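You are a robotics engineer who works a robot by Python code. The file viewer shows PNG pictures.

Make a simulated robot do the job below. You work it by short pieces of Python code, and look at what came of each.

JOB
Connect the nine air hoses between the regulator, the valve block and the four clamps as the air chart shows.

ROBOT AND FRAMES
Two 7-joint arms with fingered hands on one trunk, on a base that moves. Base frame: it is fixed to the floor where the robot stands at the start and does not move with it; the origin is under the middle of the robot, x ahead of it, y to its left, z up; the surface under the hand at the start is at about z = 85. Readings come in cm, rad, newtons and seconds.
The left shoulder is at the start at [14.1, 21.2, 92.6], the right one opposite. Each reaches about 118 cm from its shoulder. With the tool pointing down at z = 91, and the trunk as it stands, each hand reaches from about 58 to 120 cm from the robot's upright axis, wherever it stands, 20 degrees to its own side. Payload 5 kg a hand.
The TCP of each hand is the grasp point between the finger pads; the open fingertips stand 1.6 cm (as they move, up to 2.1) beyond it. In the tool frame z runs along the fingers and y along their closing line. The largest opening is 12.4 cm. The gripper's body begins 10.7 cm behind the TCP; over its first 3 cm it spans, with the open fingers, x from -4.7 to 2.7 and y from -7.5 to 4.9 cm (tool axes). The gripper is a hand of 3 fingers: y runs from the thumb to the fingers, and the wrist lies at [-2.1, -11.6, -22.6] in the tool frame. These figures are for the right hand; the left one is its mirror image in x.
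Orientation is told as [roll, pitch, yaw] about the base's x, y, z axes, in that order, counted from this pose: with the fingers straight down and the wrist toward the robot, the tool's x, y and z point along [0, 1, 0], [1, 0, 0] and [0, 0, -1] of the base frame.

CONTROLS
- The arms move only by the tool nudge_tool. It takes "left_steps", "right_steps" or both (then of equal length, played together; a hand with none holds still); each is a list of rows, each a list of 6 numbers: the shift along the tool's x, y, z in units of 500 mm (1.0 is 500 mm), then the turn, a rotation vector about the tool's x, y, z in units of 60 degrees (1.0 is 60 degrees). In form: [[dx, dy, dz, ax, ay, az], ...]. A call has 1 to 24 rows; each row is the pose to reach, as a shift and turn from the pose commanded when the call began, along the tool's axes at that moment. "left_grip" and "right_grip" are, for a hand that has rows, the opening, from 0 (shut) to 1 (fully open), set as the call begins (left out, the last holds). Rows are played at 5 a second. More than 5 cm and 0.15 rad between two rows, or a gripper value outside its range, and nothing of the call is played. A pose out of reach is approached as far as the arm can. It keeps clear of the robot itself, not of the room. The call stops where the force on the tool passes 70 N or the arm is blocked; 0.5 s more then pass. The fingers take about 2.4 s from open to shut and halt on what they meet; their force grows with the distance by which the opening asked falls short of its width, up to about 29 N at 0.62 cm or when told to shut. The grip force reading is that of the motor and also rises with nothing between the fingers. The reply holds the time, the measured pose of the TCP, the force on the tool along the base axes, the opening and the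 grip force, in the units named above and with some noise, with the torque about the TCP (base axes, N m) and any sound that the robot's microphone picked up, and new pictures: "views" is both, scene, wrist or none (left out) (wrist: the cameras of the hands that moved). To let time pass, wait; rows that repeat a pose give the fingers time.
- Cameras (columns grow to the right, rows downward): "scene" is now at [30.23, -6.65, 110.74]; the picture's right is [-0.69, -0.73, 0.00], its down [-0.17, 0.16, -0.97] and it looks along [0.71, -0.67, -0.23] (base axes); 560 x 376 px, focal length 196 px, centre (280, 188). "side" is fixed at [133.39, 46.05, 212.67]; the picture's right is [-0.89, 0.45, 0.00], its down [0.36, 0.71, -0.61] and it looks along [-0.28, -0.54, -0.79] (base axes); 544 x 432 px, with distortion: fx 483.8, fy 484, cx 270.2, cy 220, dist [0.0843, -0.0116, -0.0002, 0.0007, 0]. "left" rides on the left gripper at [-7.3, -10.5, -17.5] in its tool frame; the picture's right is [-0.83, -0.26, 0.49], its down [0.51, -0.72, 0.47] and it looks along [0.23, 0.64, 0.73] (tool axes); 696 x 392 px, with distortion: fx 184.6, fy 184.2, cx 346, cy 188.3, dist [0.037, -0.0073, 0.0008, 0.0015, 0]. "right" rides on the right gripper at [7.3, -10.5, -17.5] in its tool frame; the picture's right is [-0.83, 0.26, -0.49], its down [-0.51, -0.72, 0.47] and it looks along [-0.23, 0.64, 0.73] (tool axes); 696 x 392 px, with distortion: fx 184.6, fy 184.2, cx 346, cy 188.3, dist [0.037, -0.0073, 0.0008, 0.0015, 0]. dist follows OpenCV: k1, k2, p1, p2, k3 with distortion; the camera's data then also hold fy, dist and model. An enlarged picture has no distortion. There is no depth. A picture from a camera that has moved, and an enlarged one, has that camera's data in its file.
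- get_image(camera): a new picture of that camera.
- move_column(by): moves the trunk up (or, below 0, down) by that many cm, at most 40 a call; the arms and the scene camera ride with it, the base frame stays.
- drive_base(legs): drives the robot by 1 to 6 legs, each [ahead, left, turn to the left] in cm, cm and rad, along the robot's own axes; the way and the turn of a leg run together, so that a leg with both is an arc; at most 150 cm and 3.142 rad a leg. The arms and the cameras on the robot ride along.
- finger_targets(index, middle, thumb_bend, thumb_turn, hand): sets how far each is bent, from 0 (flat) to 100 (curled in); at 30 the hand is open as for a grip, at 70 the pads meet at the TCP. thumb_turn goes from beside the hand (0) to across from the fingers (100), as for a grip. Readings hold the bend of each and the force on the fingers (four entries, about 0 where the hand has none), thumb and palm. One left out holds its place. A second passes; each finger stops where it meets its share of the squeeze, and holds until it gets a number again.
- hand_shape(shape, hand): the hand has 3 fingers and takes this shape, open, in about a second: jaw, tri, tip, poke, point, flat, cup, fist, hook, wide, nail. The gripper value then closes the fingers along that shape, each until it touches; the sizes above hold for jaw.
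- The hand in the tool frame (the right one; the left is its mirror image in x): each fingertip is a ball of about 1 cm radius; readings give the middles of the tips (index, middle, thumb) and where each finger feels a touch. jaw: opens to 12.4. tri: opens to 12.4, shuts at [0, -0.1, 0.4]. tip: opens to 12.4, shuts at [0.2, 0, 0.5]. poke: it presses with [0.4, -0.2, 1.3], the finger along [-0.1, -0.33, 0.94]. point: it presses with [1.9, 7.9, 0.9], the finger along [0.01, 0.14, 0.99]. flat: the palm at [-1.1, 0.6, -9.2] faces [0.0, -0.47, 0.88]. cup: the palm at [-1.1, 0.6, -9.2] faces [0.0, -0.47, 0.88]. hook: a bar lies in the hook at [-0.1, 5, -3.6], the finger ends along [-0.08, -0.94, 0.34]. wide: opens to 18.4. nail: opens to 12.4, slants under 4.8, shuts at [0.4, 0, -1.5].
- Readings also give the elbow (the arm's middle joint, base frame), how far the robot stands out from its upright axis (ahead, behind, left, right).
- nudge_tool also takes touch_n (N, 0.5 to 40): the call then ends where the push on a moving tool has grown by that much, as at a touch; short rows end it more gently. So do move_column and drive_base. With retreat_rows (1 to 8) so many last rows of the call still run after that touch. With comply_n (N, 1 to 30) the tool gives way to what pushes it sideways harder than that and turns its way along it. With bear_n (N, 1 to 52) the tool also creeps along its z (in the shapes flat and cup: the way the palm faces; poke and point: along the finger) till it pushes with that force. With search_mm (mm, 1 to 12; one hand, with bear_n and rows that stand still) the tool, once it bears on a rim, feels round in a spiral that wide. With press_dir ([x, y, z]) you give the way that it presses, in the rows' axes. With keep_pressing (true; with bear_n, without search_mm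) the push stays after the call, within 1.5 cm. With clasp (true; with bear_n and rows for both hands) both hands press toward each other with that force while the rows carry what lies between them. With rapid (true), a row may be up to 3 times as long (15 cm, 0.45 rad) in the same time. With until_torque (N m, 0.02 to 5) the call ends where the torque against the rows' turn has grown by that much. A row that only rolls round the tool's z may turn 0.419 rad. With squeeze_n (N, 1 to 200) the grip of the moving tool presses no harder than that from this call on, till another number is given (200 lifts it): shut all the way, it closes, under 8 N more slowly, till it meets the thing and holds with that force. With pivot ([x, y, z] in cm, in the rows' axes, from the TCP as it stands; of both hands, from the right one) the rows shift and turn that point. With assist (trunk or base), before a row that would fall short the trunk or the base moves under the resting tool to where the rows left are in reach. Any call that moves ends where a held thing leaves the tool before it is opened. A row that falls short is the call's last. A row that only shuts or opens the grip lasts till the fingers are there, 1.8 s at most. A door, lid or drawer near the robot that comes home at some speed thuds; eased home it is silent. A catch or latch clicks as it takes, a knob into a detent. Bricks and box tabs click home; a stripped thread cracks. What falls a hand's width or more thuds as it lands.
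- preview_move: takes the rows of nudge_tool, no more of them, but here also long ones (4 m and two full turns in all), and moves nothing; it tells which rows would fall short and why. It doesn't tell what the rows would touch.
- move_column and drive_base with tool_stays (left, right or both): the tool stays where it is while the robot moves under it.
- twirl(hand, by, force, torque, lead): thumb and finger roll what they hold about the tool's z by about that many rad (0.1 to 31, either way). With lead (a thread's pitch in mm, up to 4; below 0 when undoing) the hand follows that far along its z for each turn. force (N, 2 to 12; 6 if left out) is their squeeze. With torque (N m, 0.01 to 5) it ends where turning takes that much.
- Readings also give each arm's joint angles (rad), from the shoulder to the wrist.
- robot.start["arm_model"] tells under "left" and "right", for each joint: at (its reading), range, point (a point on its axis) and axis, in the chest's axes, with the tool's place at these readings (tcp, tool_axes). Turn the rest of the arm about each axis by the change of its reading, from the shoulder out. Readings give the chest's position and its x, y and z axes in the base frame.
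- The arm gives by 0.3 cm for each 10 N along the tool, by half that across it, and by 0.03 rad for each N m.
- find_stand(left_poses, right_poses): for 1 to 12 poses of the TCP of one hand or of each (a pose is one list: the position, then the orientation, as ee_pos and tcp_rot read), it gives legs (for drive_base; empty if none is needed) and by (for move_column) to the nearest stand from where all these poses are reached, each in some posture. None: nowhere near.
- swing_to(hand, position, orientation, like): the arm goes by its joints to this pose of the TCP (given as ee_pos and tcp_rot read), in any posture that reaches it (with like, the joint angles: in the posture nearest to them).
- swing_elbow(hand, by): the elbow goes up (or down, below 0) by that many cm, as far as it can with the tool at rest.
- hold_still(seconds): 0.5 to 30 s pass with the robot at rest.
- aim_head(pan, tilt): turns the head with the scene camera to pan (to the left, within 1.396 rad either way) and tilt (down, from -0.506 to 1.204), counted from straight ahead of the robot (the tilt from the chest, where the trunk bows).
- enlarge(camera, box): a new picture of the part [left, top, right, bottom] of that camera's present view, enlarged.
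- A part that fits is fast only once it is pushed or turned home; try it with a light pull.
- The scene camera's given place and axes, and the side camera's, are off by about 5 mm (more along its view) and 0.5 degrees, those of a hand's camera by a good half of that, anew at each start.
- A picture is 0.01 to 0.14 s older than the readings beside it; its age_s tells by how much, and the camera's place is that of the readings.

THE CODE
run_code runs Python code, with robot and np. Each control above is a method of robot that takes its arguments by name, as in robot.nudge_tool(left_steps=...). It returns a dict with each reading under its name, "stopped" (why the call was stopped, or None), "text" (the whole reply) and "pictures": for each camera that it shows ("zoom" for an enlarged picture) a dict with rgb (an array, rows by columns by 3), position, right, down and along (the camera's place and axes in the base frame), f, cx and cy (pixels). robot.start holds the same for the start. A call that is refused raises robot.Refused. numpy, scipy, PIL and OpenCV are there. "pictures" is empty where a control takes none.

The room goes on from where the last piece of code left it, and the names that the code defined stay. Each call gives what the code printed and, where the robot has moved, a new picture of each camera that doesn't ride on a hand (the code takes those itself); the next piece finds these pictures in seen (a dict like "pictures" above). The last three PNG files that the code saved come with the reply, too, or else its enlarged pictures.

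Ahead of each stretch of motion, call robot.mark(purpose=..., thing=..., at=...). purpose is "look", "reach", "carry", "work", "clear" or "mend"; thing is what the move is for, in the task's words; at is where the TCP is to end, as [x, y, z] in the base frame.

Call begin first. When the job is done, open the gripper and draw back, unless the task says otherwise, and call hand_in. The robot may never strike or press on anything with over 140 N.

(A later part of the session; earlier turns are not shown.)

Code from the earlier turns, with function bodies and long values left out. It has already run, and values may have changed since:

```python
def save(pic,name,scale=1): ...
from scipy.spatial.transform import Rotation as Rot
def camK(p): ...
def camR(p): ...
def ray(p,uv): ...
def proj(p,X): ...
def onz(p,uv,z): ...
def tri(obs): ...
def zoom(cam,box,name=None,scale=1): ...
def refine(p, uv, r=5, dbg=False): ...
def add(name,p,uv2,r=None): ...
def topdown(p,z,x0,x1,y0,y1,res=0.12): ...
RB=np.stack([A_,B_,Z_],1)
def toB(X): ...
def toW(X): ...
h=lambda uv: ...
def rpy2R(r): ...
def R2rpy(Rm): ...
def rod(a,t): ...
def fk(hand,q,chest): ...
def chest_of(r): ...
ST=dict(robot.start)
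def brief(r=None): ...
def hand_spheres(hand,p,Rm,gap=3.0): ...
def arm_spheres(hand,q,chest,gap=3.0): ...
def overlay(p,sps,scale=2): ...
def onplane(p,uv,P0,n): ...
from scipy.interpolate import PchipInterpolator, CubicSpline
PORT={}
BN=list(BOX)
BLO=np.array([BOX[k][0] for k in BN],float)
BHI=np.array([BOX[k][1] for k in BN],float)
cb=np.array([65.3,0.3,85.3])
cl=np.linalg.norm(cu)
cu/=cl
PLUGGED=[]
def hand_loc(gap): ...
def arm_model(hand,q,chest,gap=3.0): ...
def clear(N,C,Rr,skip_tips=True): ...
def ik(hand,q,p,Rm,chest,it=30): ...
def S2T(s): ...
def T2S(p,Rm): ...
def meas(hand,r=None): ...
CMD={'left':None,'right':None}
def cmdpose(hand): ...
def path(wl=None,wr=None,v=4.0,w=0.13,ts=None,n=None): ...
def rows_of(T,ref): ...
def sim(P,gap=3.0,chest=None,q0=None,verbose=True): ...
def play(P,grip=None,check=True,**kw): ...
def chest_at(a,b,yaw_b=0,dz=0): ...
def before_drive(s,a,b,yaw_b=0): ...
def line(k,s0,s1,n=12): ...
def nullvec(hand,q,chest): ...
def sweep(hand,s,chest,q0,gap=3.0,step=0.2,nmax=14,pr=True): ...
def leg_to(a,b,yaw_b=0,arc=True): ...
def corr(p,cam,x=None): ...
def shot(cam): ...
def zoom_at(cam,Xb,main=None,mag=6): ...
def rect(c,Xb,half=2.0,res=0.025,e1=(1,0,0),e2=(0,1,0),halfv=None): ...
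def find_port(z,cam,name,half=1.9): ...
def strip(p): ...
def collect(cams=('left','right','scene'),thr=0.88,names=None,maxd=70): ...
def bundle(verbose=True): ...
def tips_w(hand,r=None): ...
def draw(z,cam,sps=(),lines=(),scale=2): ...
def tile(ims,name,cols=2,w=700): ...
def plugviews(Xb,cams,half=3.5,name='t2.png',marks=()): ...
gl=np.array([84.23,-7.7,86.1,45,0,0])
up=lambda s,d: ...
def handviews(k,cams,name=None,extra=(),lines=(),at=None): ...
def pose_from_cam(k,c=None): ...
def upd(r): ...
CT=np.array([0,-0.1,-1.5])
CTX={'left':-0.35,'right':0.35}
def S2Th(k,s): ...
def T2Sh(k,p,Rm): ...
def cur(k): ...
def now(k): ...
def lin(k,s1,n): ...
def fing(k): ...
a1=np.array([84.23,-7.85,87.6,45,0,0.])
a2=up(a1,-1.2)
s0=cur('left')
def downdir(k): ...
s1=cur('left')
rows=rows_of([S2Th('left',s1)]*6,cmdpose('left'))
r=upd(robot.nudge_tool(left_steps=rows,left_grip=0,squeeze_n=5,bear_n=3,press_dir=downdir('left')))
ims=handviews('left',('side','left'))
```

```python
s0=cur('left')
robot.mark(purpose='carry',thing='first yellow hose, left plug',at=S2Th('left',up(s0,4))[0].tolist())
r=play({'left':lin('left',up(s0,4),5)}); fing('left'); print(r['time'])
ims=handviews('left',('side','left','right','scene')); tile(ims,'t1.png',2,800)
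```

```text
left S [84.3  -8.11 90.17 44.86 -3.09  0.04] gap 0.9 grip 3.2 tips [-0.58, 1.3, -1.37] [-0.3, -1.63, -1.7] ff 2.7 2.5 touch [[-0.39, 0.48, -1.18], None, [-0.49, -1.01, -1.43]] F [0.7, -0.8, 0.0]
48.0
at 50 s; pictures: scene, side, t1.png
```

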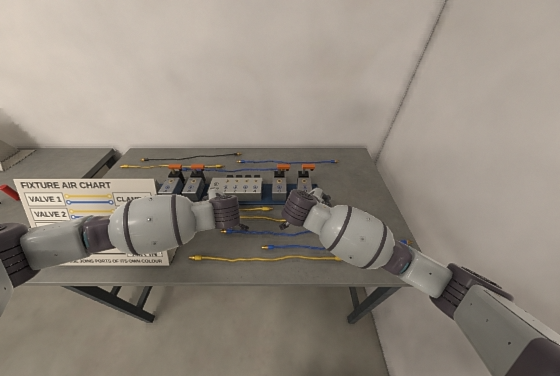

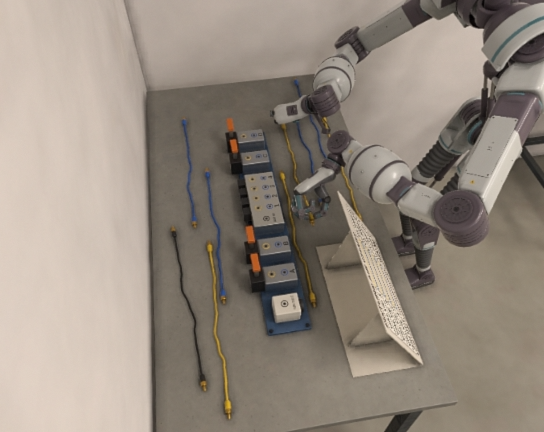

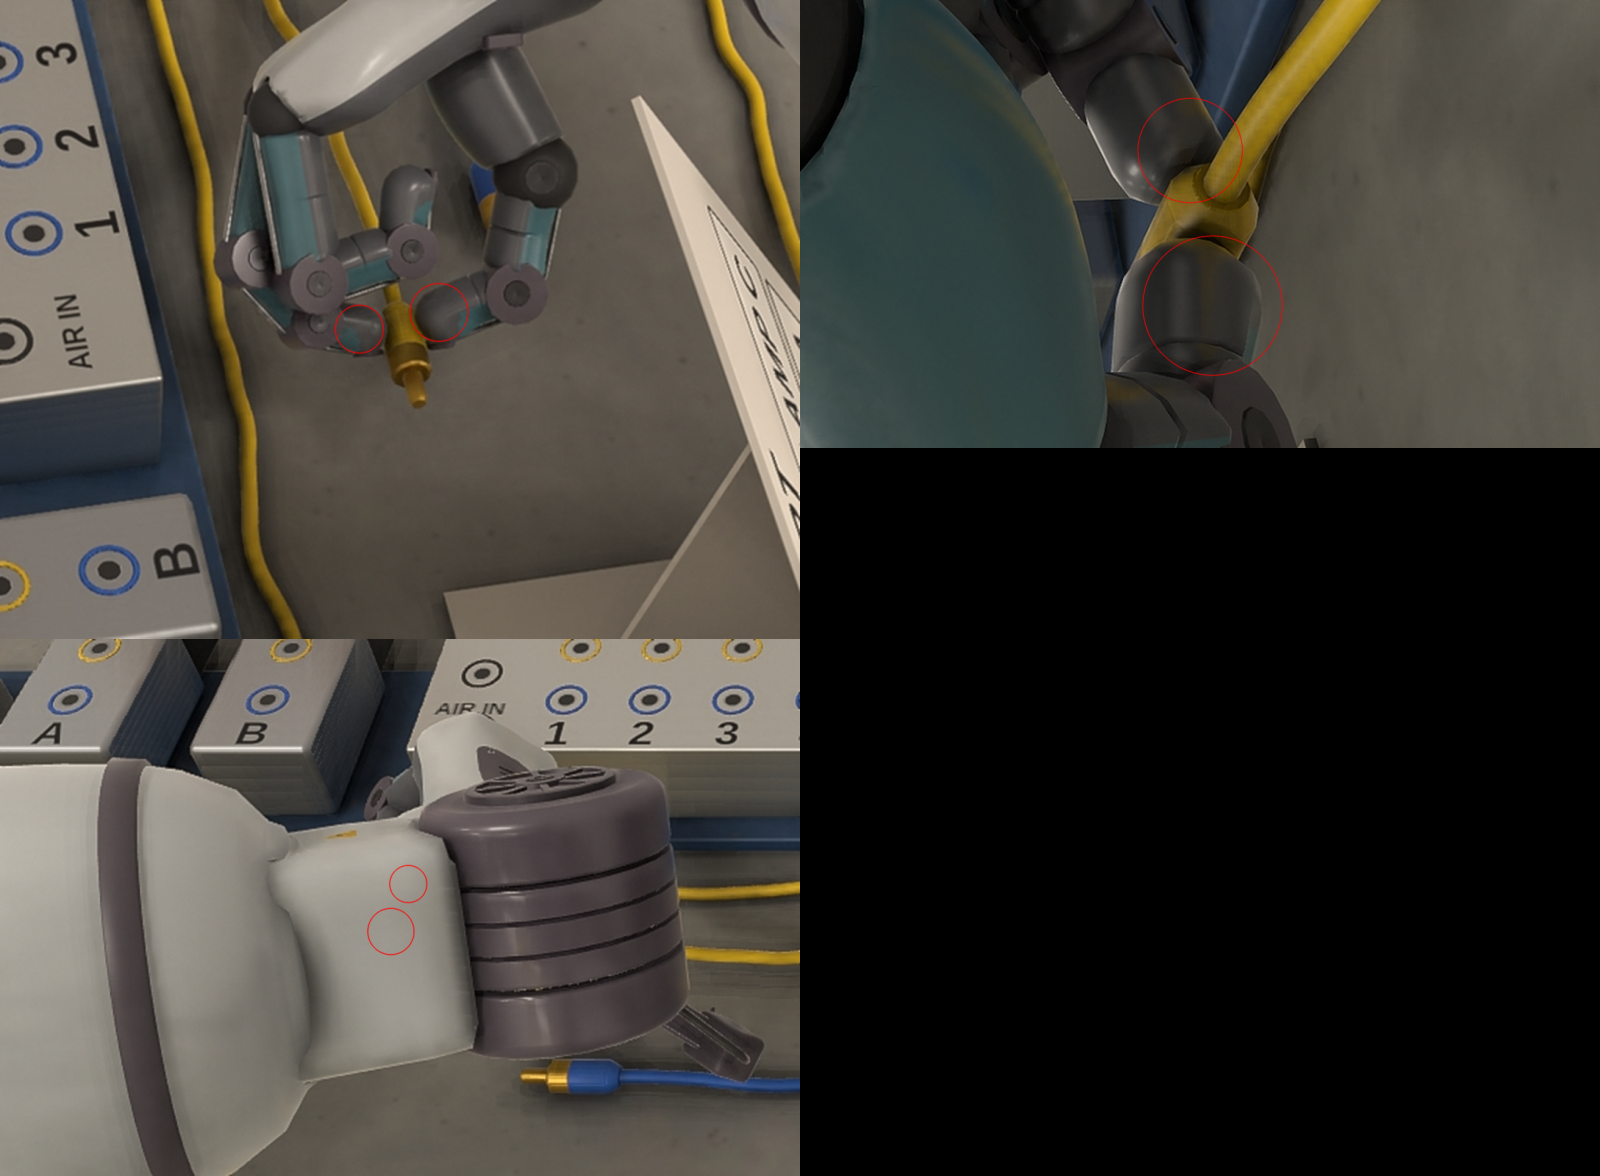

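```python
tile(plugviews([84,-57.5,85.78],('side','right')),'t2.png',2,560)
```

```text
at 53 s; pictures: t2.png
```

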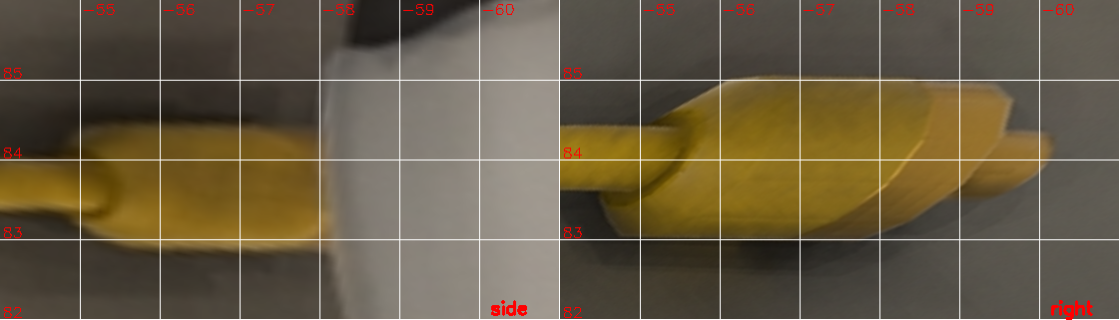

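```python
def press(k,n=3,rows=4,**kw):
    r=upd(robot.nudge_tool(**{k+'_steps':[[0]*6]*rows},bear_n=n,press_dir=downdir(k),**kw)); CMD[k]=None
    if r['stopped']: print('STOPPED',r['stopped'])
    return r
a2=np.array([83.7,-56.6,86.4,-45,-3,0.])
robot.mark(purpose='mend',thing='first yellow hose, right plug',at=S2Th('right',a2)[0].tolist())
r=upd(robot.hand_shape(shape='nail',hand='right'))
r=play({'right':lin('right',up(a2,1.6),9)},grip={'right':0.2})
r=play({'right':lin('right',a2,3)}); fing('right')
r=press('right'); fing('right')
r=press('right',rows=3,right_grip=0,squeeze_n=5); fing('right'); fing('left')
ims=handviews('right',('side','right'))+handviews('left',('side','left')); tile(ims,'t1.png',2,800)
```

```text
right S [ 83.74 -56.75  86.33 -45.03  -2.86  -0.19] gap 2.5 grip 0.0 tips [0.49, 2.24, -1.39] [0.28, -2.29, -1.62] ff 0.0 0.0 touch None F [-0.5, 0.5, 0.6]
right S [ 83.76 -56.7   86.15 -45.03  -2.86  -0.19] gap 2.49 grip 0.1 tips [0.49, 2.24, -1.39] [0.24, -2.26, -1.6] ff 0.5 2.7 touch [[0.99, 1.77, -0.41], None, [0.95, -1.6, -0.63]] F [0.1, -0.18, 1.24]
right S [ 83.83 -56.68  86.2  -44.92  -3.09  -0.07] gap 0.87 grip 5.6 tips [0.6, 1.37, -1.36] [0.29, -1.73, -1.54] ff 8.7 2.3 touch [[0.95, 0.74, -0.59], None, [0.56, -0.88, -1.28]] F [0.98, -0.19, 4.72]
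left S [84.28 -8.07 90.17 44.86 -3.09  0.04] gap 0.9 grip 3.3 tips [-0.58, 1.3, -1.37] [-0.3, -1.63, -1.7] ff 2.7 2.6 touch [[-0.38, 0.51, -1.2], None, [-0.5, -0.89, -1.47]] F [0.03, -0.03, -0.56]
at 61 s; pictures: scene, side, t1.png
```

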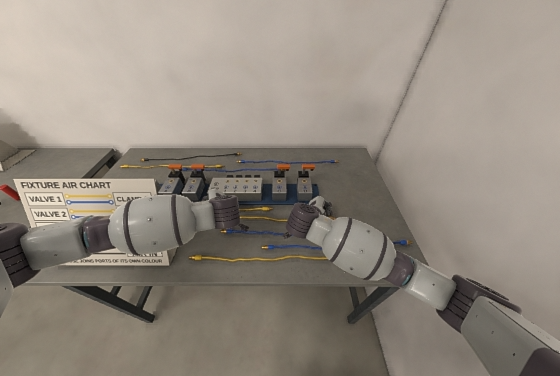

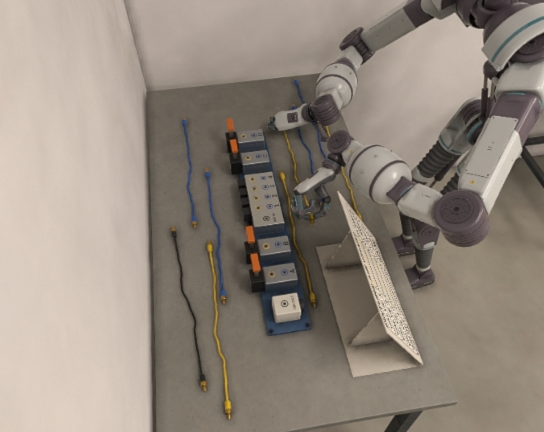

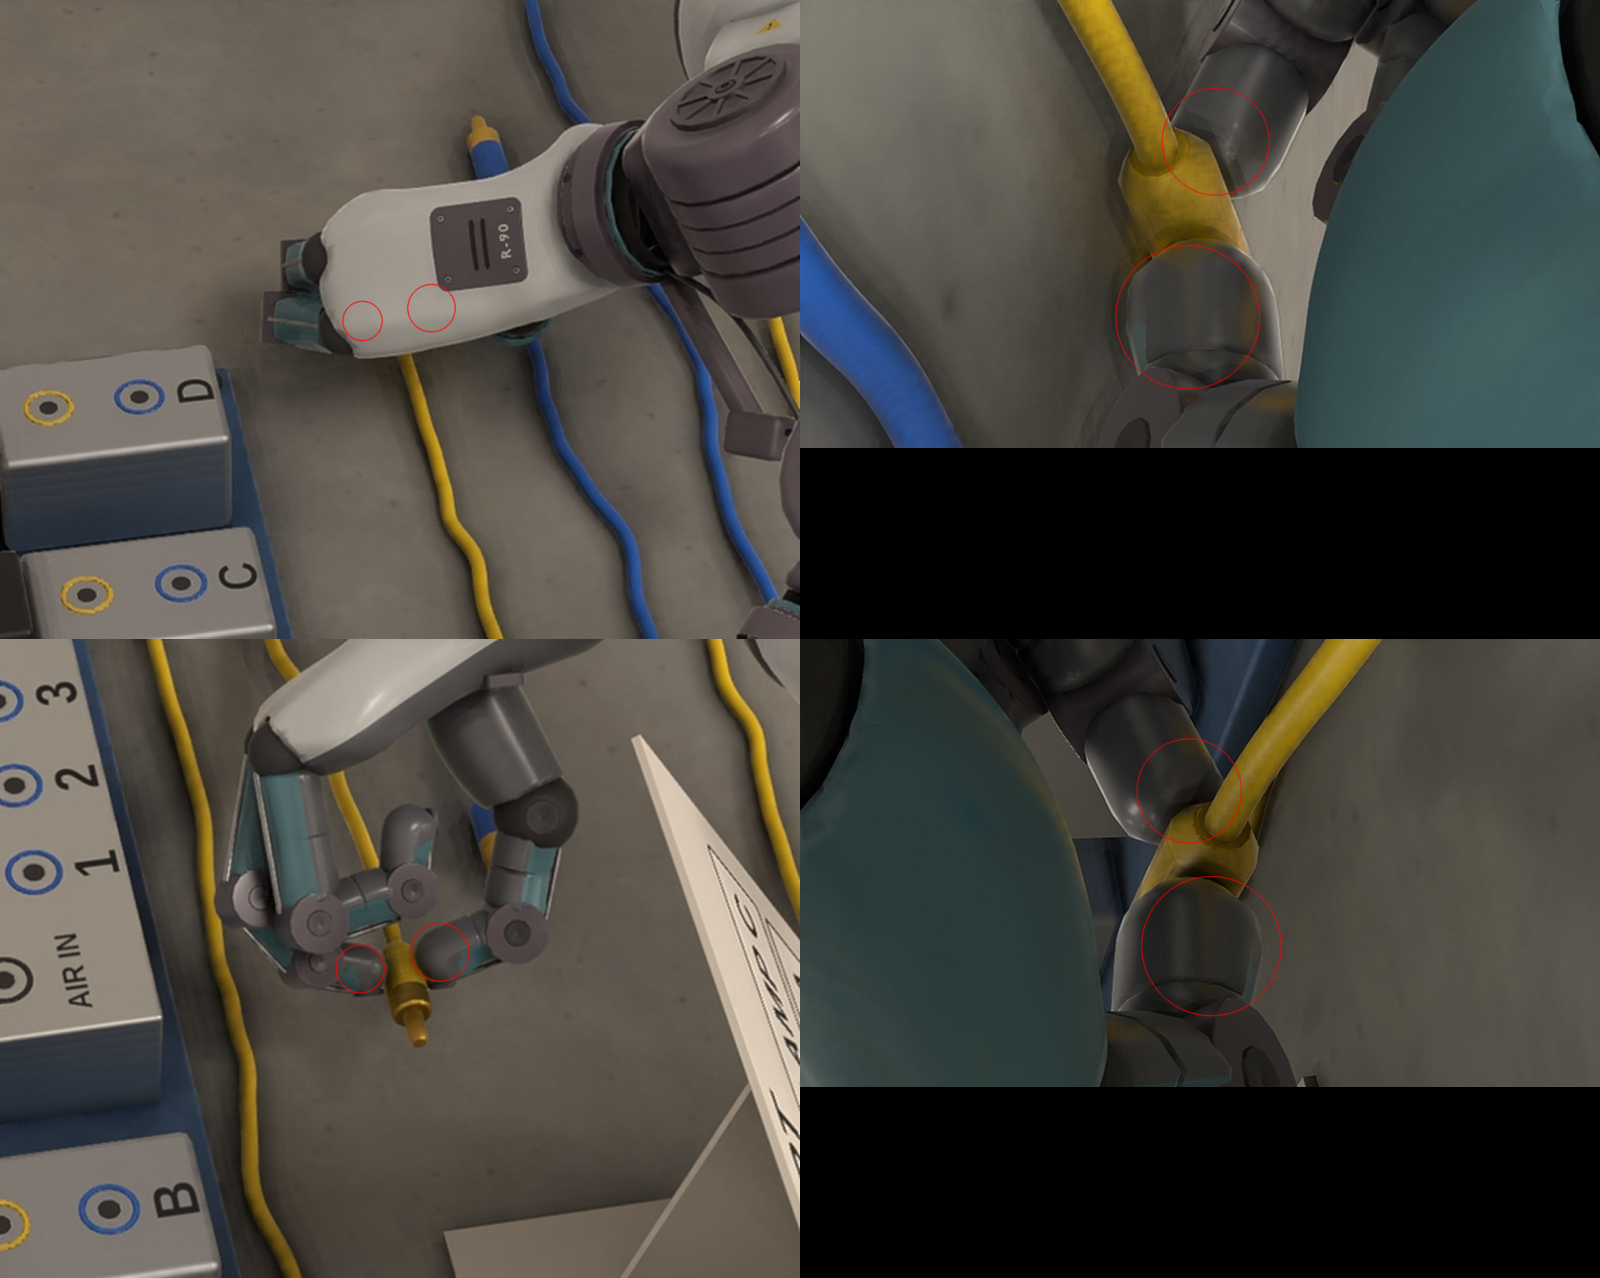

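```python
s0=cur('right')
robot.mark(purpose='carry',thing='first yellow hose',at=S2Th('right',up(s0,4))[0].tolist())
r=play({'right':lin('right',up(s0,4),5)}); fing('right')
i0=handviews('right',('right',))+handviews('left',('left',))
r=play({'right':lin('right',up(s0,5),4),'left':lin('left',up(cur('left'),1),4)},grip={'left':0,'right':0},squeeze_n=10); fing('right'); fing('left')
ims=i0+handviews('right',('right',))+handviews('left',('left','side')); tile(ims,'t1.png',2,800)
```

```text
right S [ 83.97 -56.7   89.94 -45.03  -2.86  -0.01] gap 0.77 grip 3.3 tips [0.58, 1.35, -1.45] [0.29, -1.73, -1.54] ff 2.6 2.3 touch [[0.71, 0.52, -1.28], None, [0.59, -0.91, -1.32]] F [0.0, 0.2, -0.3]
right S [ 83.72 -56.85  91.09 -45.03  -2.86  -0.13] gap 0.76 grip 4.2 tips [0.6, 1.18, -1.39] [0.31, -1.66, -1.68] ff 4.8 4.6 touch [[0.34, 0.5, -1.02], None, [0.31, -0.89, -1.06]] F [0.2, 1.2, -1.0]
left S [84.28 -8.09 91.19 44.92 -3.27 -0.01] gap 0.71 grip 4.2 tips [-0.63, 1.33, -1.16] [-0.3, -1.63, -1.7] ff 3.9 3.7 touch [[-0.56, 0.51, -1.32], None, [-0.46, -0.72, -1.24]] F [0.1, -0.1, -0.1]
at 63 s; pictures: scene, side, t1.png
```

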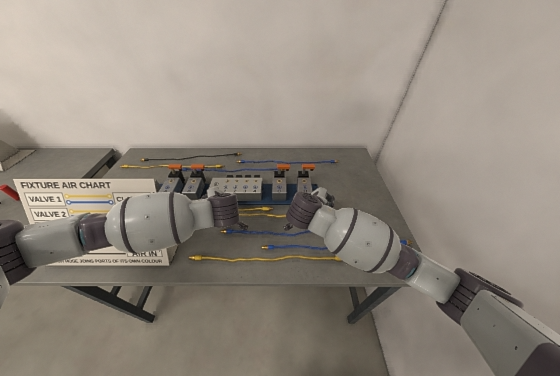

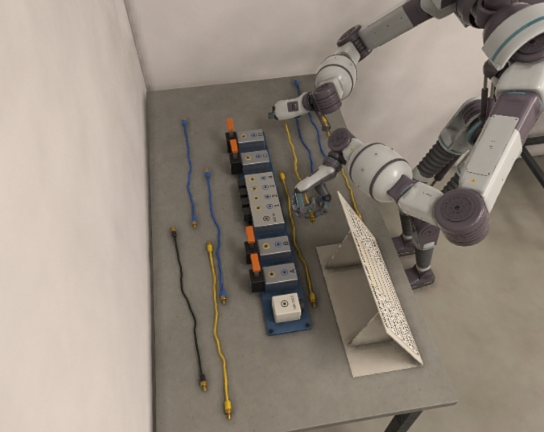

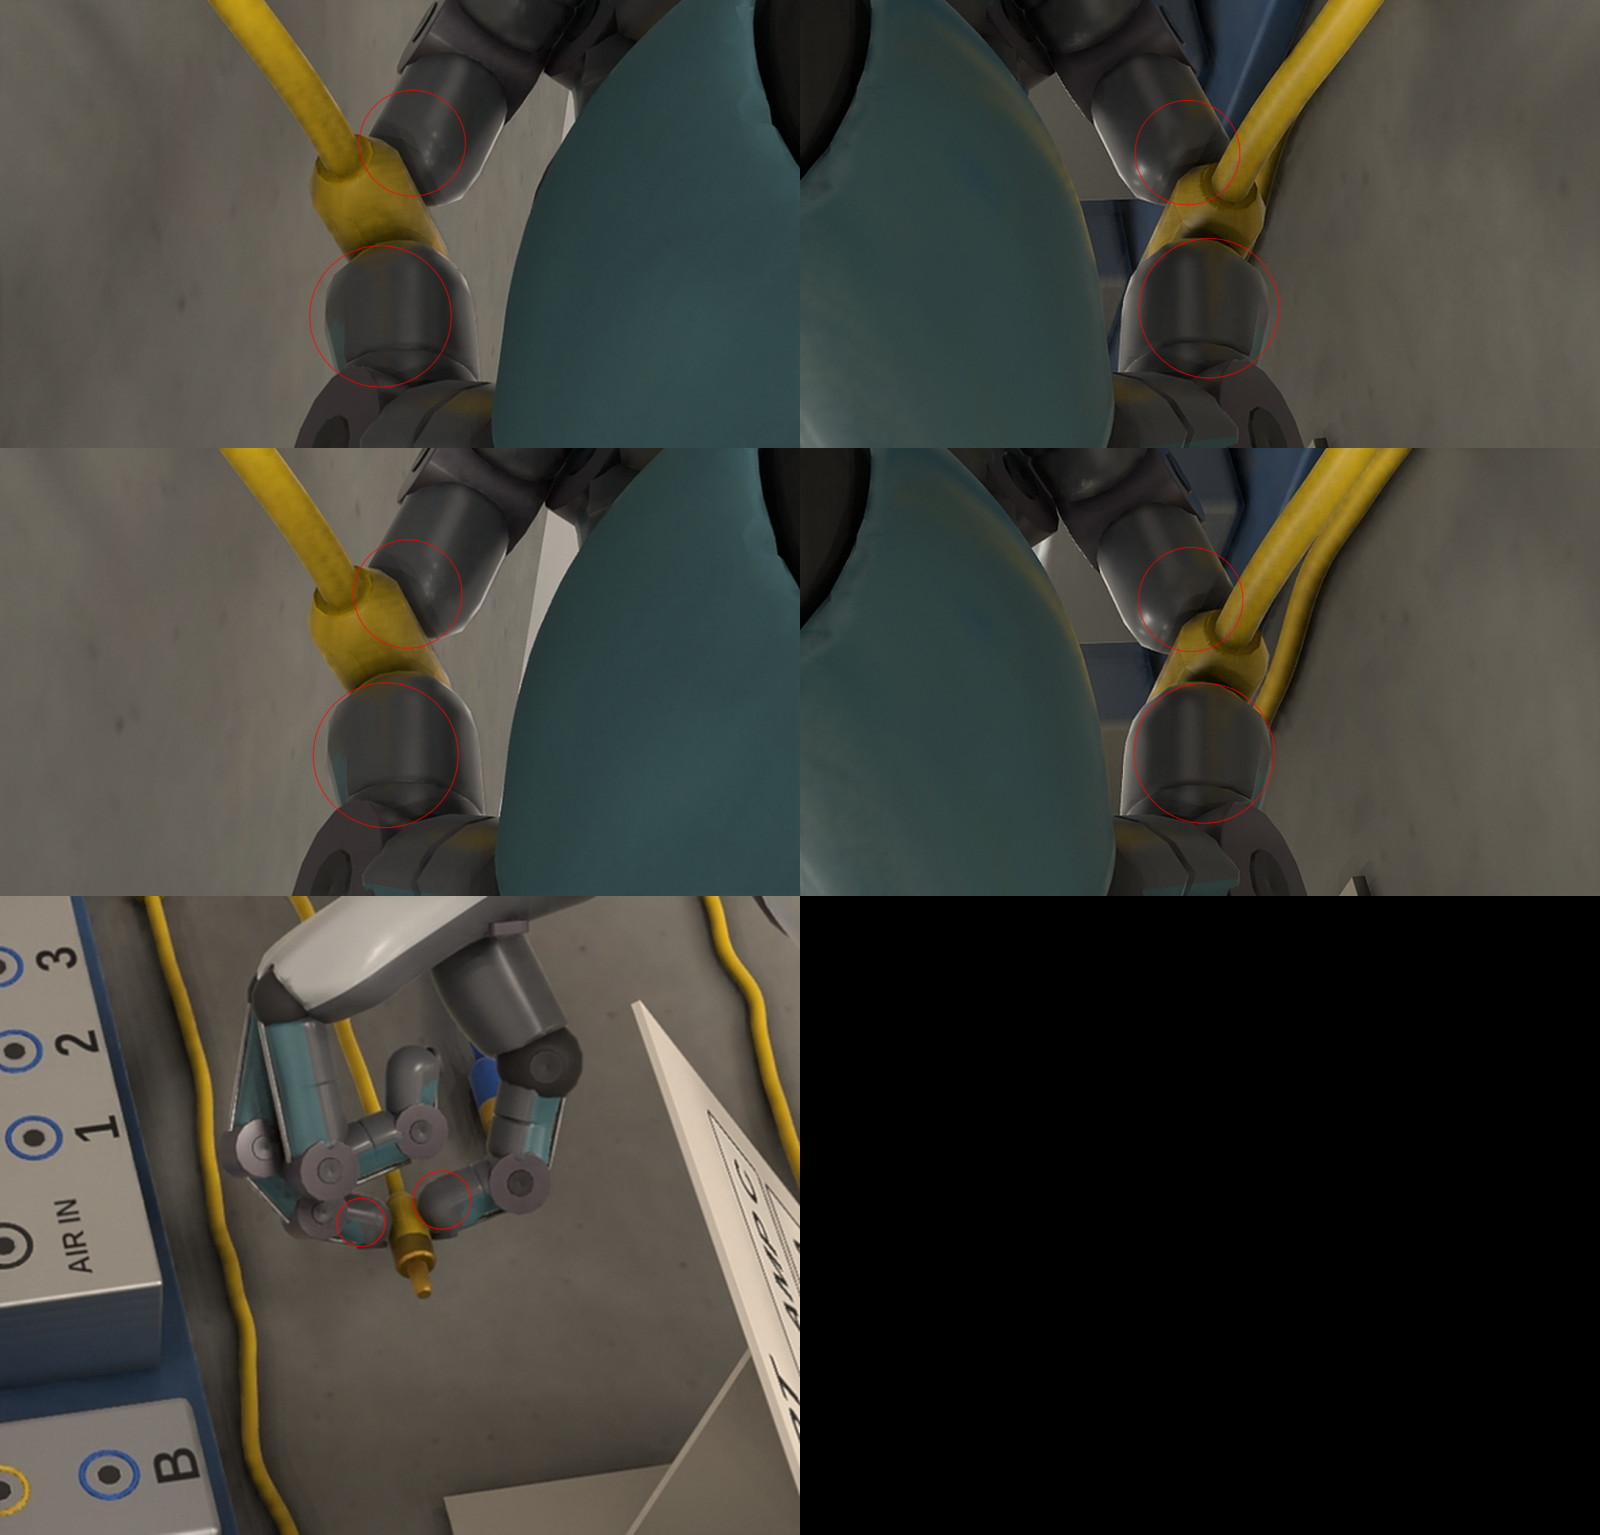

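```python
def hand_loc(gap):
    o=max(0,(gap-0.9)/2)
    return [('tip',[0.5,1.35+o,-1.4],0.87),('ttip',[0.3,-1.65-o,-1.6],1.0),('DIP',[0.5,3.2+o,-1.7],0.95),('tIP',[0.2,-4.2-o*0.8,-2.2],1.15),('tdist',[0.25,-2.9-o,-1.9],1.0),
     ('imid',[0.55,4.4+o*0.8,-2.8],0.95),('PIP',[0.6,5.6+o*0.6,-4.0],1.15),('MCP',[1.2,3.6,-9.2],1.4),('prox',[0.9,4.6,-6.5],1.15),('tprox',[0.1,-4.4-o*0.6,-3.8],1.1),('tMCP',[0,-4.6-o*0.4,-5.6],1.5),
     ('mPIP',[-1.9,3.6,-3.9],1.15),('mDIP',[-1.5,-0.2,-3.7],1.0),('mmid',[-1.7,1.7,-3.8],0.95),('mtip',[-1.2,-0.4,-5.6],0.87),('mMCP',[-2.2,3.6,-9.2],1.4),('mprox',[-2.05,3.6,-6.5],1.1),
     ('palm1',[-0.7,2,-10.5],3.0),('thenar',[0.4,-4.6,-9],2.4),('palm2',[-1,-1,-12.5],3.6),('palm3',[-1,-4.5,-13.5],3.8),('flange',[-2.1,-7.2,-16.8],4.5),
     ('cam',[7.65,-11.4,-18.5],2.0),('stalk',[3.5,-9.5,-17.5],1.0)]
def clear(N,C,Rr):
    D=np.linalg.norm(np.maximum(np.maximum(BLO[None]-C[:,None],C[:,None]-BHI[None]),0),axis=2)-Rr[:,None]
    rel=C-cb; t=np.clip(rel@cu,0,cl); bb=np.clip(rel[:,1],0,42)
    dc=np.linalg.norm(rel-t[:,None]*cu-bb[:,None]*np.array([0,1,0]),axis=1)-Rr-0.3
    names=BN+['CHART']; cols=[D,dc[:,None]]
    for pn in PLUGGED:
        q=PORT[pn]; zz=np.clip(C[:,2],q[2],q[2]+2.7)
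        cols.append((np.sqrt((C[:,0]-q[0])**2+(C[:,1]-q[1])**2+(C[:,2]-zz)**2)-0.76-Rr)[:,None]); names=names+['plug'+pn]
    D=np.concatenate(cols,1); D[:5,0]=99
    for j,nm in enumerate(names):
        if nm[:3] in('blk','val','reg'): D[:5,j]+=1
    i,j=np.unravel_index(np.argmin(D),D.shape); k=np.argmin(dc)
    return (round(float(D[i,j]),1),N[i],names[j]),(round(float(dc[k]),1),N[k])
# shift the boxes to the calibrated board
for i,nm in enumerate(BN):
    if nm not in('table','wallR','wallB','chartbase'): BLO[i,:2]+=[-0.35,0.3]; BHI[i,:2]+=[-0.35,0.3]
cb=np.array([65.0,0.4,85.3])
def path(wl=None,wr=None,v=4.0,w=0.13,n=None):
    W={k:np.array([cur(k)]+[np.array(x,float) for x in ws]) for k,ws in (('left',wl),('right',wr)) if ws is not None}
    for k in W: W[k][0,5]+=360*np.round((W[k][1,5]-W[k][0,5])/360)
    m=len(next(iter(W.values()))); seg=np.zeros(m-1)
    for k,X in W.items():
        for i in range(m-1):
            (p0,Ra),(p1,Rb)=S2Th(k,X[i]),S2Th(k,X[i+1])
            seg[i]=max(seg[i],np.linalg.norm(p1-p0)/v,Rot.from_matrix(Ra.T@Rb).magnitude()/w,1.5 if m>2 else 0.01)
    t=np.r_[0,np.cumsum(seg)]/seg.sum(); F={k:PchipInterpolator(t,X) for k,X in W.items()}
    N=n or max(2,int(np.ceil(seg.sum()))+1)
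    while True:
        u=np.arange(N+1)/N; e=min(0.3,2.0/N); vel=lambda x:np.minimum(1,np.minimum(x,1-x)/e)
        xx=np.linspace(0,1,801); cs=np.r_[0,np.cumsum(vel((xx[1:]+xx[:-1])/2))]; s=np.interp(u,xx,cs/cs[-1])
        P={k:[S2Th(k,x) for x in F[k](s)] for k in W}
        if all(np.linalg.norm(T[i+1][0]-T[i][0])<=min(4.85,v*1.2) and Rot.from_matrix(T[i][1].T@T[i+1][1]).magnitude()<=0.146 for T in P.values() for i in range(N)):
            out={k:T[1:] for k,T in P.items()}; return out
        N+=1
def line(k,s0,s1,n=12): return [S2Th(k,np.array(s0,float)+(np.array(s1,float)-np.array(s0,float))*u) for u in np.linspace(0,1,n+1)[1:]]
print({n:PORT[n].round(2).tolist() for n in PORT})
P=path([[90,-10,101,20,0,10],[101,-12,110,-45,0,60]],[[90,-53,100,-20,0,-5],[101,-44,110,45,0,-40]]); Q=sim(P,gap=0.9)
for yl in (75,90,110):
    sim({'left':line('left',[101,-12,110,-45,0,60],[100.5,-13.7,92.9,-45,0,yl])},gap=0.9,q0=Q)
for yr in (-60,-75,-90):
    sim({'right':line('right',[101,-44,110,45,0,-40],[100.35,-36.8,92.9,45,0,yr])},gap=2,q0=Q)
```

```text
{'Dy': [100.32, -47.91, 91.14], 'Db': [96.5, -47.89, 91.14], 'Cy': [100.38, -36.82, 91.14], 'Cb': [96.56, -36.8, 91.14], 'By': [100.57, 1.45, 91.14], 'Bb': [96.75, 1.47, 91.14], 'Ay': [100.63, 11.49, 91.14], 'Ab': [96.81, 11.52, 91.14], '4y': [100.43, -26.43, 91.14], '4b': [96.61, -26.41, 91.14], '3y': [100.45, -22.2, 91.14], '3b': [96.63, -22.18, 91.14], '2y': [100.47, -17.97, 91.14], '2b': [96.66, -17.95, 91.14], '1y': [100.5, -13.74, 91.14], '1b': [96.68, -13.72, 91.14], 'IN': [98.61, -8.99, 91.14], 'OUT': [98.77, 21.56, 91.14]}
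 sim left N 16 | near 3.0 PIP valve 0 | chart 3.1 fa14 15 | ikerr 0.00 lim 0.23 q [ 1.08  0.83 -0.85  1.98  0.27 -1.43  2.16] elbow [ 51.73  18.03 112.47]
 sim right N 16 | near 4.5 PIP blkD 0 | chart 37.2 cam 2 | ikerr 0.00 lim 0.10 q [ 0.76  0.11 -0.27  1.95  0.01 -1.44  1.28] elbow [ 50.93 -62.    93.66]
 arms apart 9.9 cam cam 1
 sim left N 12 | near 0.1 fa19 CHART 10 | chart 0.1 fa19 10 | ikerr 0.00 lim 0.50 q [ 0.92  0.67 -0.96  1.8  -0.06 -1.51  2.44] elbow [ 51.    11.64 104.2 ]
 arms apart 16.9 cam tIP 11
 sim left N 12 | near 0.8 mPIP valve 11 | chart 1.1 fa19 6 | ikerr 0.00 lim 0.26 q [ 0.95  0.55 -0.96  1.72 -0.12 -1.75  2.57] elbow [ 53.67   7.09 102.83]
 arms apart 14.1 cam tIP 11
 sim left N 12 | near 0.8 mPIP valve 11 | chart 1.7 fa19 3 | ikerr 0.00 lim 0.00 q [ 1.    0.4  -0.94  1.55 -0.17 -2.    2.72] elbow [ 57.12   0.55 102.07]
 arms apart 8.7 wr2 tIP 11
 sim right N 12 | near 0.5 DIP armC 9 | chart 28.4 wr2 11 | ikerr 0.00 lim 0.32 q [ 0.57 -0.08 -0.41  1.72 -0.57 -1.27  1.71] elbow [ 42.87 -52.65  89.75]
 arms apart 14.0 wr1 cam 9
 sim right N 12 | near 1.0 mmid blkC 11 | chart 23.6 wr2 11 | ikerr 0.00 lim 0.24 q [ 0.6  -0.16 -0.43  1.63 -0.79 -1.41  1.93] elbow [ 44.03 -48.61  90.91]
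 arms apart 10.8 tMCP cam 11
 sim right N 12 | near 0.8 mPIP blkC 11 | chart 19.6 wr2 11 | ikerr 0.00 lim 0.15 q [ 0.66 -0.25 -0.43  1.49 -0.97 -1.57  2.13] elbow [ 46.14 -44.82  92.9 ]
 arms apart 7.8 tIP cam 11
at 63 s; pictures: none, as the robot has not moved
```

```python
def swung(k,q,z,chest=None):
    chest=chest or chest_of(ST); q=np.array(q,float); p,Rm,pts,_=fk(k,q,chest)
    for i in range(200):
        z0=fk(k,q,chest)[2][3][2]
        if abs(z0-z)<0.3: break
        n=nullvec(k,q,chest); dzs=fk(k,q+n*0.01,chest)[2][3][2]-z0
        if abs(dzs)<0.01: break
        q,e=ik(k,q+n*0.02*np.sign(dzs*(z-z0)),p,Rm,chest)
    return q
brief()
for z in (104,98,94):
    q=swung('left',ST['left_joint angles'],z); print('--',z,toB(fk('left',q,chest_of(ST))[2][3]),q)
    Q=sim(P,gap=0.9,q0={'left':q})
    sim({'left':line('left',[101,-12,110,-45,0,60],[100.5,-13.7,92.9,-45,0,80])},gap=0.9,q0=Q)
```

```text
t 63.1 stopped None base [10.05, -41.55, -0.297] chest [11.68, -42.14, 134.7] bow 15.4
  left tcpB [84.42 -6.78 90.38] F [0.1, -0.1, -0.1] gap 0.71 grip 4.2 elbowB [ 53.86  18.47 116.26] q [ 1.27  0.86 -1.52  2.05  0.12 -1.79  0.93]
  right tcpB [ 83.86 -58.16  90.28] F [0.2, 1.2, -1.0] gap 0.76 grip 4.2 elbowB [ 49.79 -81.63 100.08] q [ 0.85  0.58 -1.01  2.02 -0.23 -1.92  0.54]
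-- 104 [ 46.57  15.1  104.09] [ 0.83  0.76 -0.97  2.05 -0.14 -1.79  0.58]
 sim left N 16 | near 2.1 fa14 CHART 9 | chart 2.1 fa14 9 | ikerr 0.00 lim 0.18 q [ 0.74  0.34 -0.22  1.98 -0.04 -1.51  1.55] elbow [48.99 -0.52 95.26]
 sim right N 16 | near 4.5 PIP blkD 0 | chart 37.2 cam 2 | ikerr 0.00 lim 0.10 q [ 0.76  0.11 -0.27  1.95  0.01 -1.44  1.28] elbow [ 50.93 -62.    93.66]
 arms apart 9.9 cam cam 1
 sim left N 12 | near 0.8 mPIP valve 11 | chart 4.3 fa19 0 | ikerr 0.00 lim 0.51 q [ 0.58  0.19 -0.31  1.78 -0.5  -1.42  1.92] elbow [43.21 -7.89 90.32]
 arms apart 15.9 cam tIP 11
-- 98 [42.71 10.99 98.26] [ 0.65  0.64 -0.73  2.05 -0.28 -1.75  0.39]
 sim left N 16 | near 3.0 PIP valve 0 | chart 3.0 fa19 7 | ikerr 0.00 lim 0.14 q [ 0.71  0.08 -0.02  1.98 -0.18 -1.48  1.27] elbow [ 48.87 -11.96  92.51]
 sim right N 16 | near 4.5 PIP blkD 0 | chart 37.2 cam 2 | ikerr 0.00 lim 0.10 q [ 0.76  0.11 -0.27  1.95  0.01 -1.44  1.28] elbow [ 50.93 -62.    93.66]
 arms apart 9.9 cam cam 1
 sim left N 12 | near 0.8 mPIP valve 11 | chart 7.7 fa14 0 | ikerr 0.00 lim 0.33 q [ 0.53 -0.07 -0.08  1.78 -0.65 -1.27  1.68] elbow [ 41.31 -19.14  89.05]
 arms apart 15.9 cam tIP 11
-- 94 [39.81  6.49 94.15] [ 0.54  0.52 -0.57  2.05 -0.39 -1.7   0.23]
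 sim left N 16 | near 3.0 PIP valve 0 | chart 4.7 fa14 8 | ikerr 0.00 lim 0.14 q [ 0.71 -0.1   0.11  1.98 -0.27 -1.44  1.08] elbow [ 49.21 -19.76  92.73]
 sim right N 16 | near 4.5 PIP blkD 0 | chart 37.2 cam 2 | ikerr 0.00 lim 0.10 q [ 0.76  0.11 -0.27  1.95  0.01 -1.44  1.28] elbow [ 50.93 -62.    93.66]
 arms apart 9.9 cam cam 1
 sim left N 12 | near 0.8 mPIP valve 11 | chart 10.2 fa14 0 | ikerr 0.00 lim 0.16 q [ 0.53 -0.24  0.08  1.78 -0.73 -1.15  1.53] elbow [ 41.01 -26.86  90.21]
 arms apart 15.9 cam tIP 11
at 63 s; pictures: none, as the robot has not moved
```

```python
robot.mark(purpose='carry',thing='first yellow hose to valve 1 and clamp C',at=S2Th('left',np.array([101,-14,110,-45,0,60.]))[0].tolist())
r=upd(robot.swing_elbow(hand='left',by=-17)); brief(r); print(r['text'][-300:])
P=path([[89,-12,100,15,0,10],[101,-14,110,-45,0,60]],[[89,-53,100,-15,0,-5],[101,-46,110,45,0,-40]],v=3.5); Q=sim(P,gap=0.9)
```

```text
t 65.3 stopped None base [10.06, -41.55, -0.297] chest [11.72, -42.13, 134.68] bow 15.4
  left tcpB [84.47 -6.77 90.33] F [-0.1, -0.6, 0.1] gap 0.66 grip 4.7 elbowB [43.25 11.95 99.23] q [ 0.68  0.66 -0.78  2.05 -0.25 -1.76  0.42]
  right tcpB [ 83.89 -58.14  90.26] F [-0.5, -0.1, -0.2] gap 0.76 grip 4.8 elbowB [ 49.88 -81.65 100.16] q [ 0.85  0.58 -1.01  2.02 -0.23 -1.92  0.54]
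.69, 100.16]
trunk travel left (down, up): [-52.5, 3.9]
robot x, y, heading: [10.06, -41.55, -0.297]
stands out: [69.2, 26.0, 58.0, 53.9]
chest position: [11.72, -42.13, 134.68]
chest axes: [[0.9226, -0.2797, -0.2655], [0.2901, 0.957, -0.0001], [0.2541, -0.0769, 0.9641]]
head pan, tilt: [0.0, 0.798]
 sim left N 16 | near 3.0 PIP valve 0 | chart 3.9 fa19 7 | ikerr 0.00 lim 0.17 q [ 0.71  0.11 -0.08  1.98 -0.18 -1.5   1.34] elbow [ 49.04 -10.72  92.68]
 sim right N 16 | near 4.6 PIP blkD 0 | chart 37.6 cam 0 | ikerr 0.00 lim 0.10 q [ 0.75  0.14 -0.25  1.96  0.04 -1.44  1.28] elbow [ 50.73 -63.56  93.68]
 arms apart 9.7 cam cam 2
at 65 s; pictures: scene, side
```

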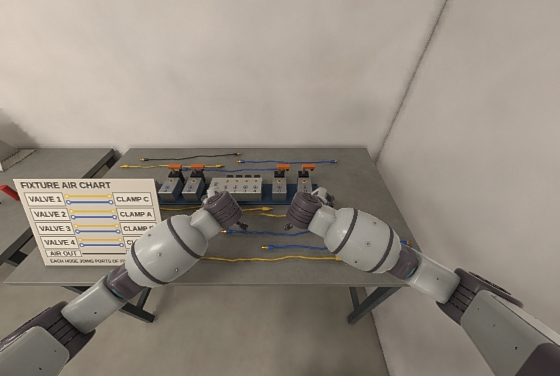

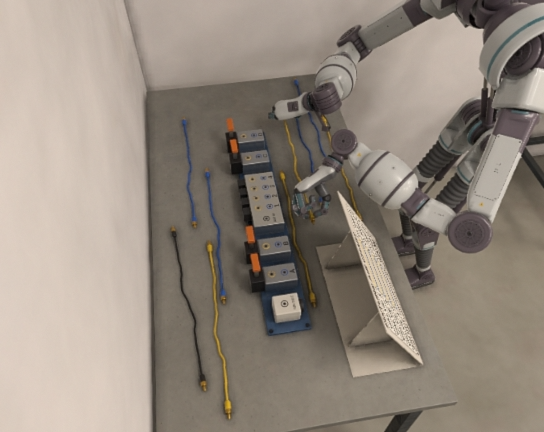

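```python
r=play(P); brief(r); fing('left'); fing('right')
tile(handviews('left',('side','scene','left','right')),'t1.png',2,800)
tile(handviews('right',('side','scene','left','right')),'t2.png',2,800)
z=zoom('side',[200,60,380,230],'t3.png',2)
```

```text
STOPPED stopped in row 5 (right hand): the held thing left the tool; the commanded pose is now the measured one
t 66.6 stopped stopped in row 5 (right hand): the held thing left the tool; the commanded pose is now the measured one base [10.05, -41.55, -0.297] chest [11.58, -42.1, 134.55] bow 15.3
  left tcpB [86.19 -8.89 94.51] F [1.1, -0.3, 2.1] gap 0.63 grip 4.6 elbowB [45.6   9.64 98.91] q [ 0.72  0.6  -0.62  2.07 -0.06 -1.8   0.43]
  right tcpB [ 86.12 -56.43  94.5 ] F [-0.3, -0.4, 1.8] gap 0.0 grip 1.1 elbowB [ 51.19 -80.82 100.56] q [ 0.86  0.56 -0.84  2.05 -0.04 -1.89  0.56]
left S [86.13 -9.98 95.6  31.74 -1.6   3.65] gap 0.63 grip 4.6 tips [-0.54, 0.96, -1.47] [-0.27, -1.46, -1.89] ff 0.1 0.1 touch None F [1.1, -0.3, 2.1]
right S [ 86.02 -55.33  95.58 -31.97  -1.83  -1.39] gap 0.0 grip 1.1 tips [0.53, 0.69, -1.44] [0.35, -1.09, -1.68] ff 0.0 0.0 touch None F [-0.3, -0.4, 1.8]
at 67 s; pictures: scene, side, t1.png, t2.png, t3.png
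```

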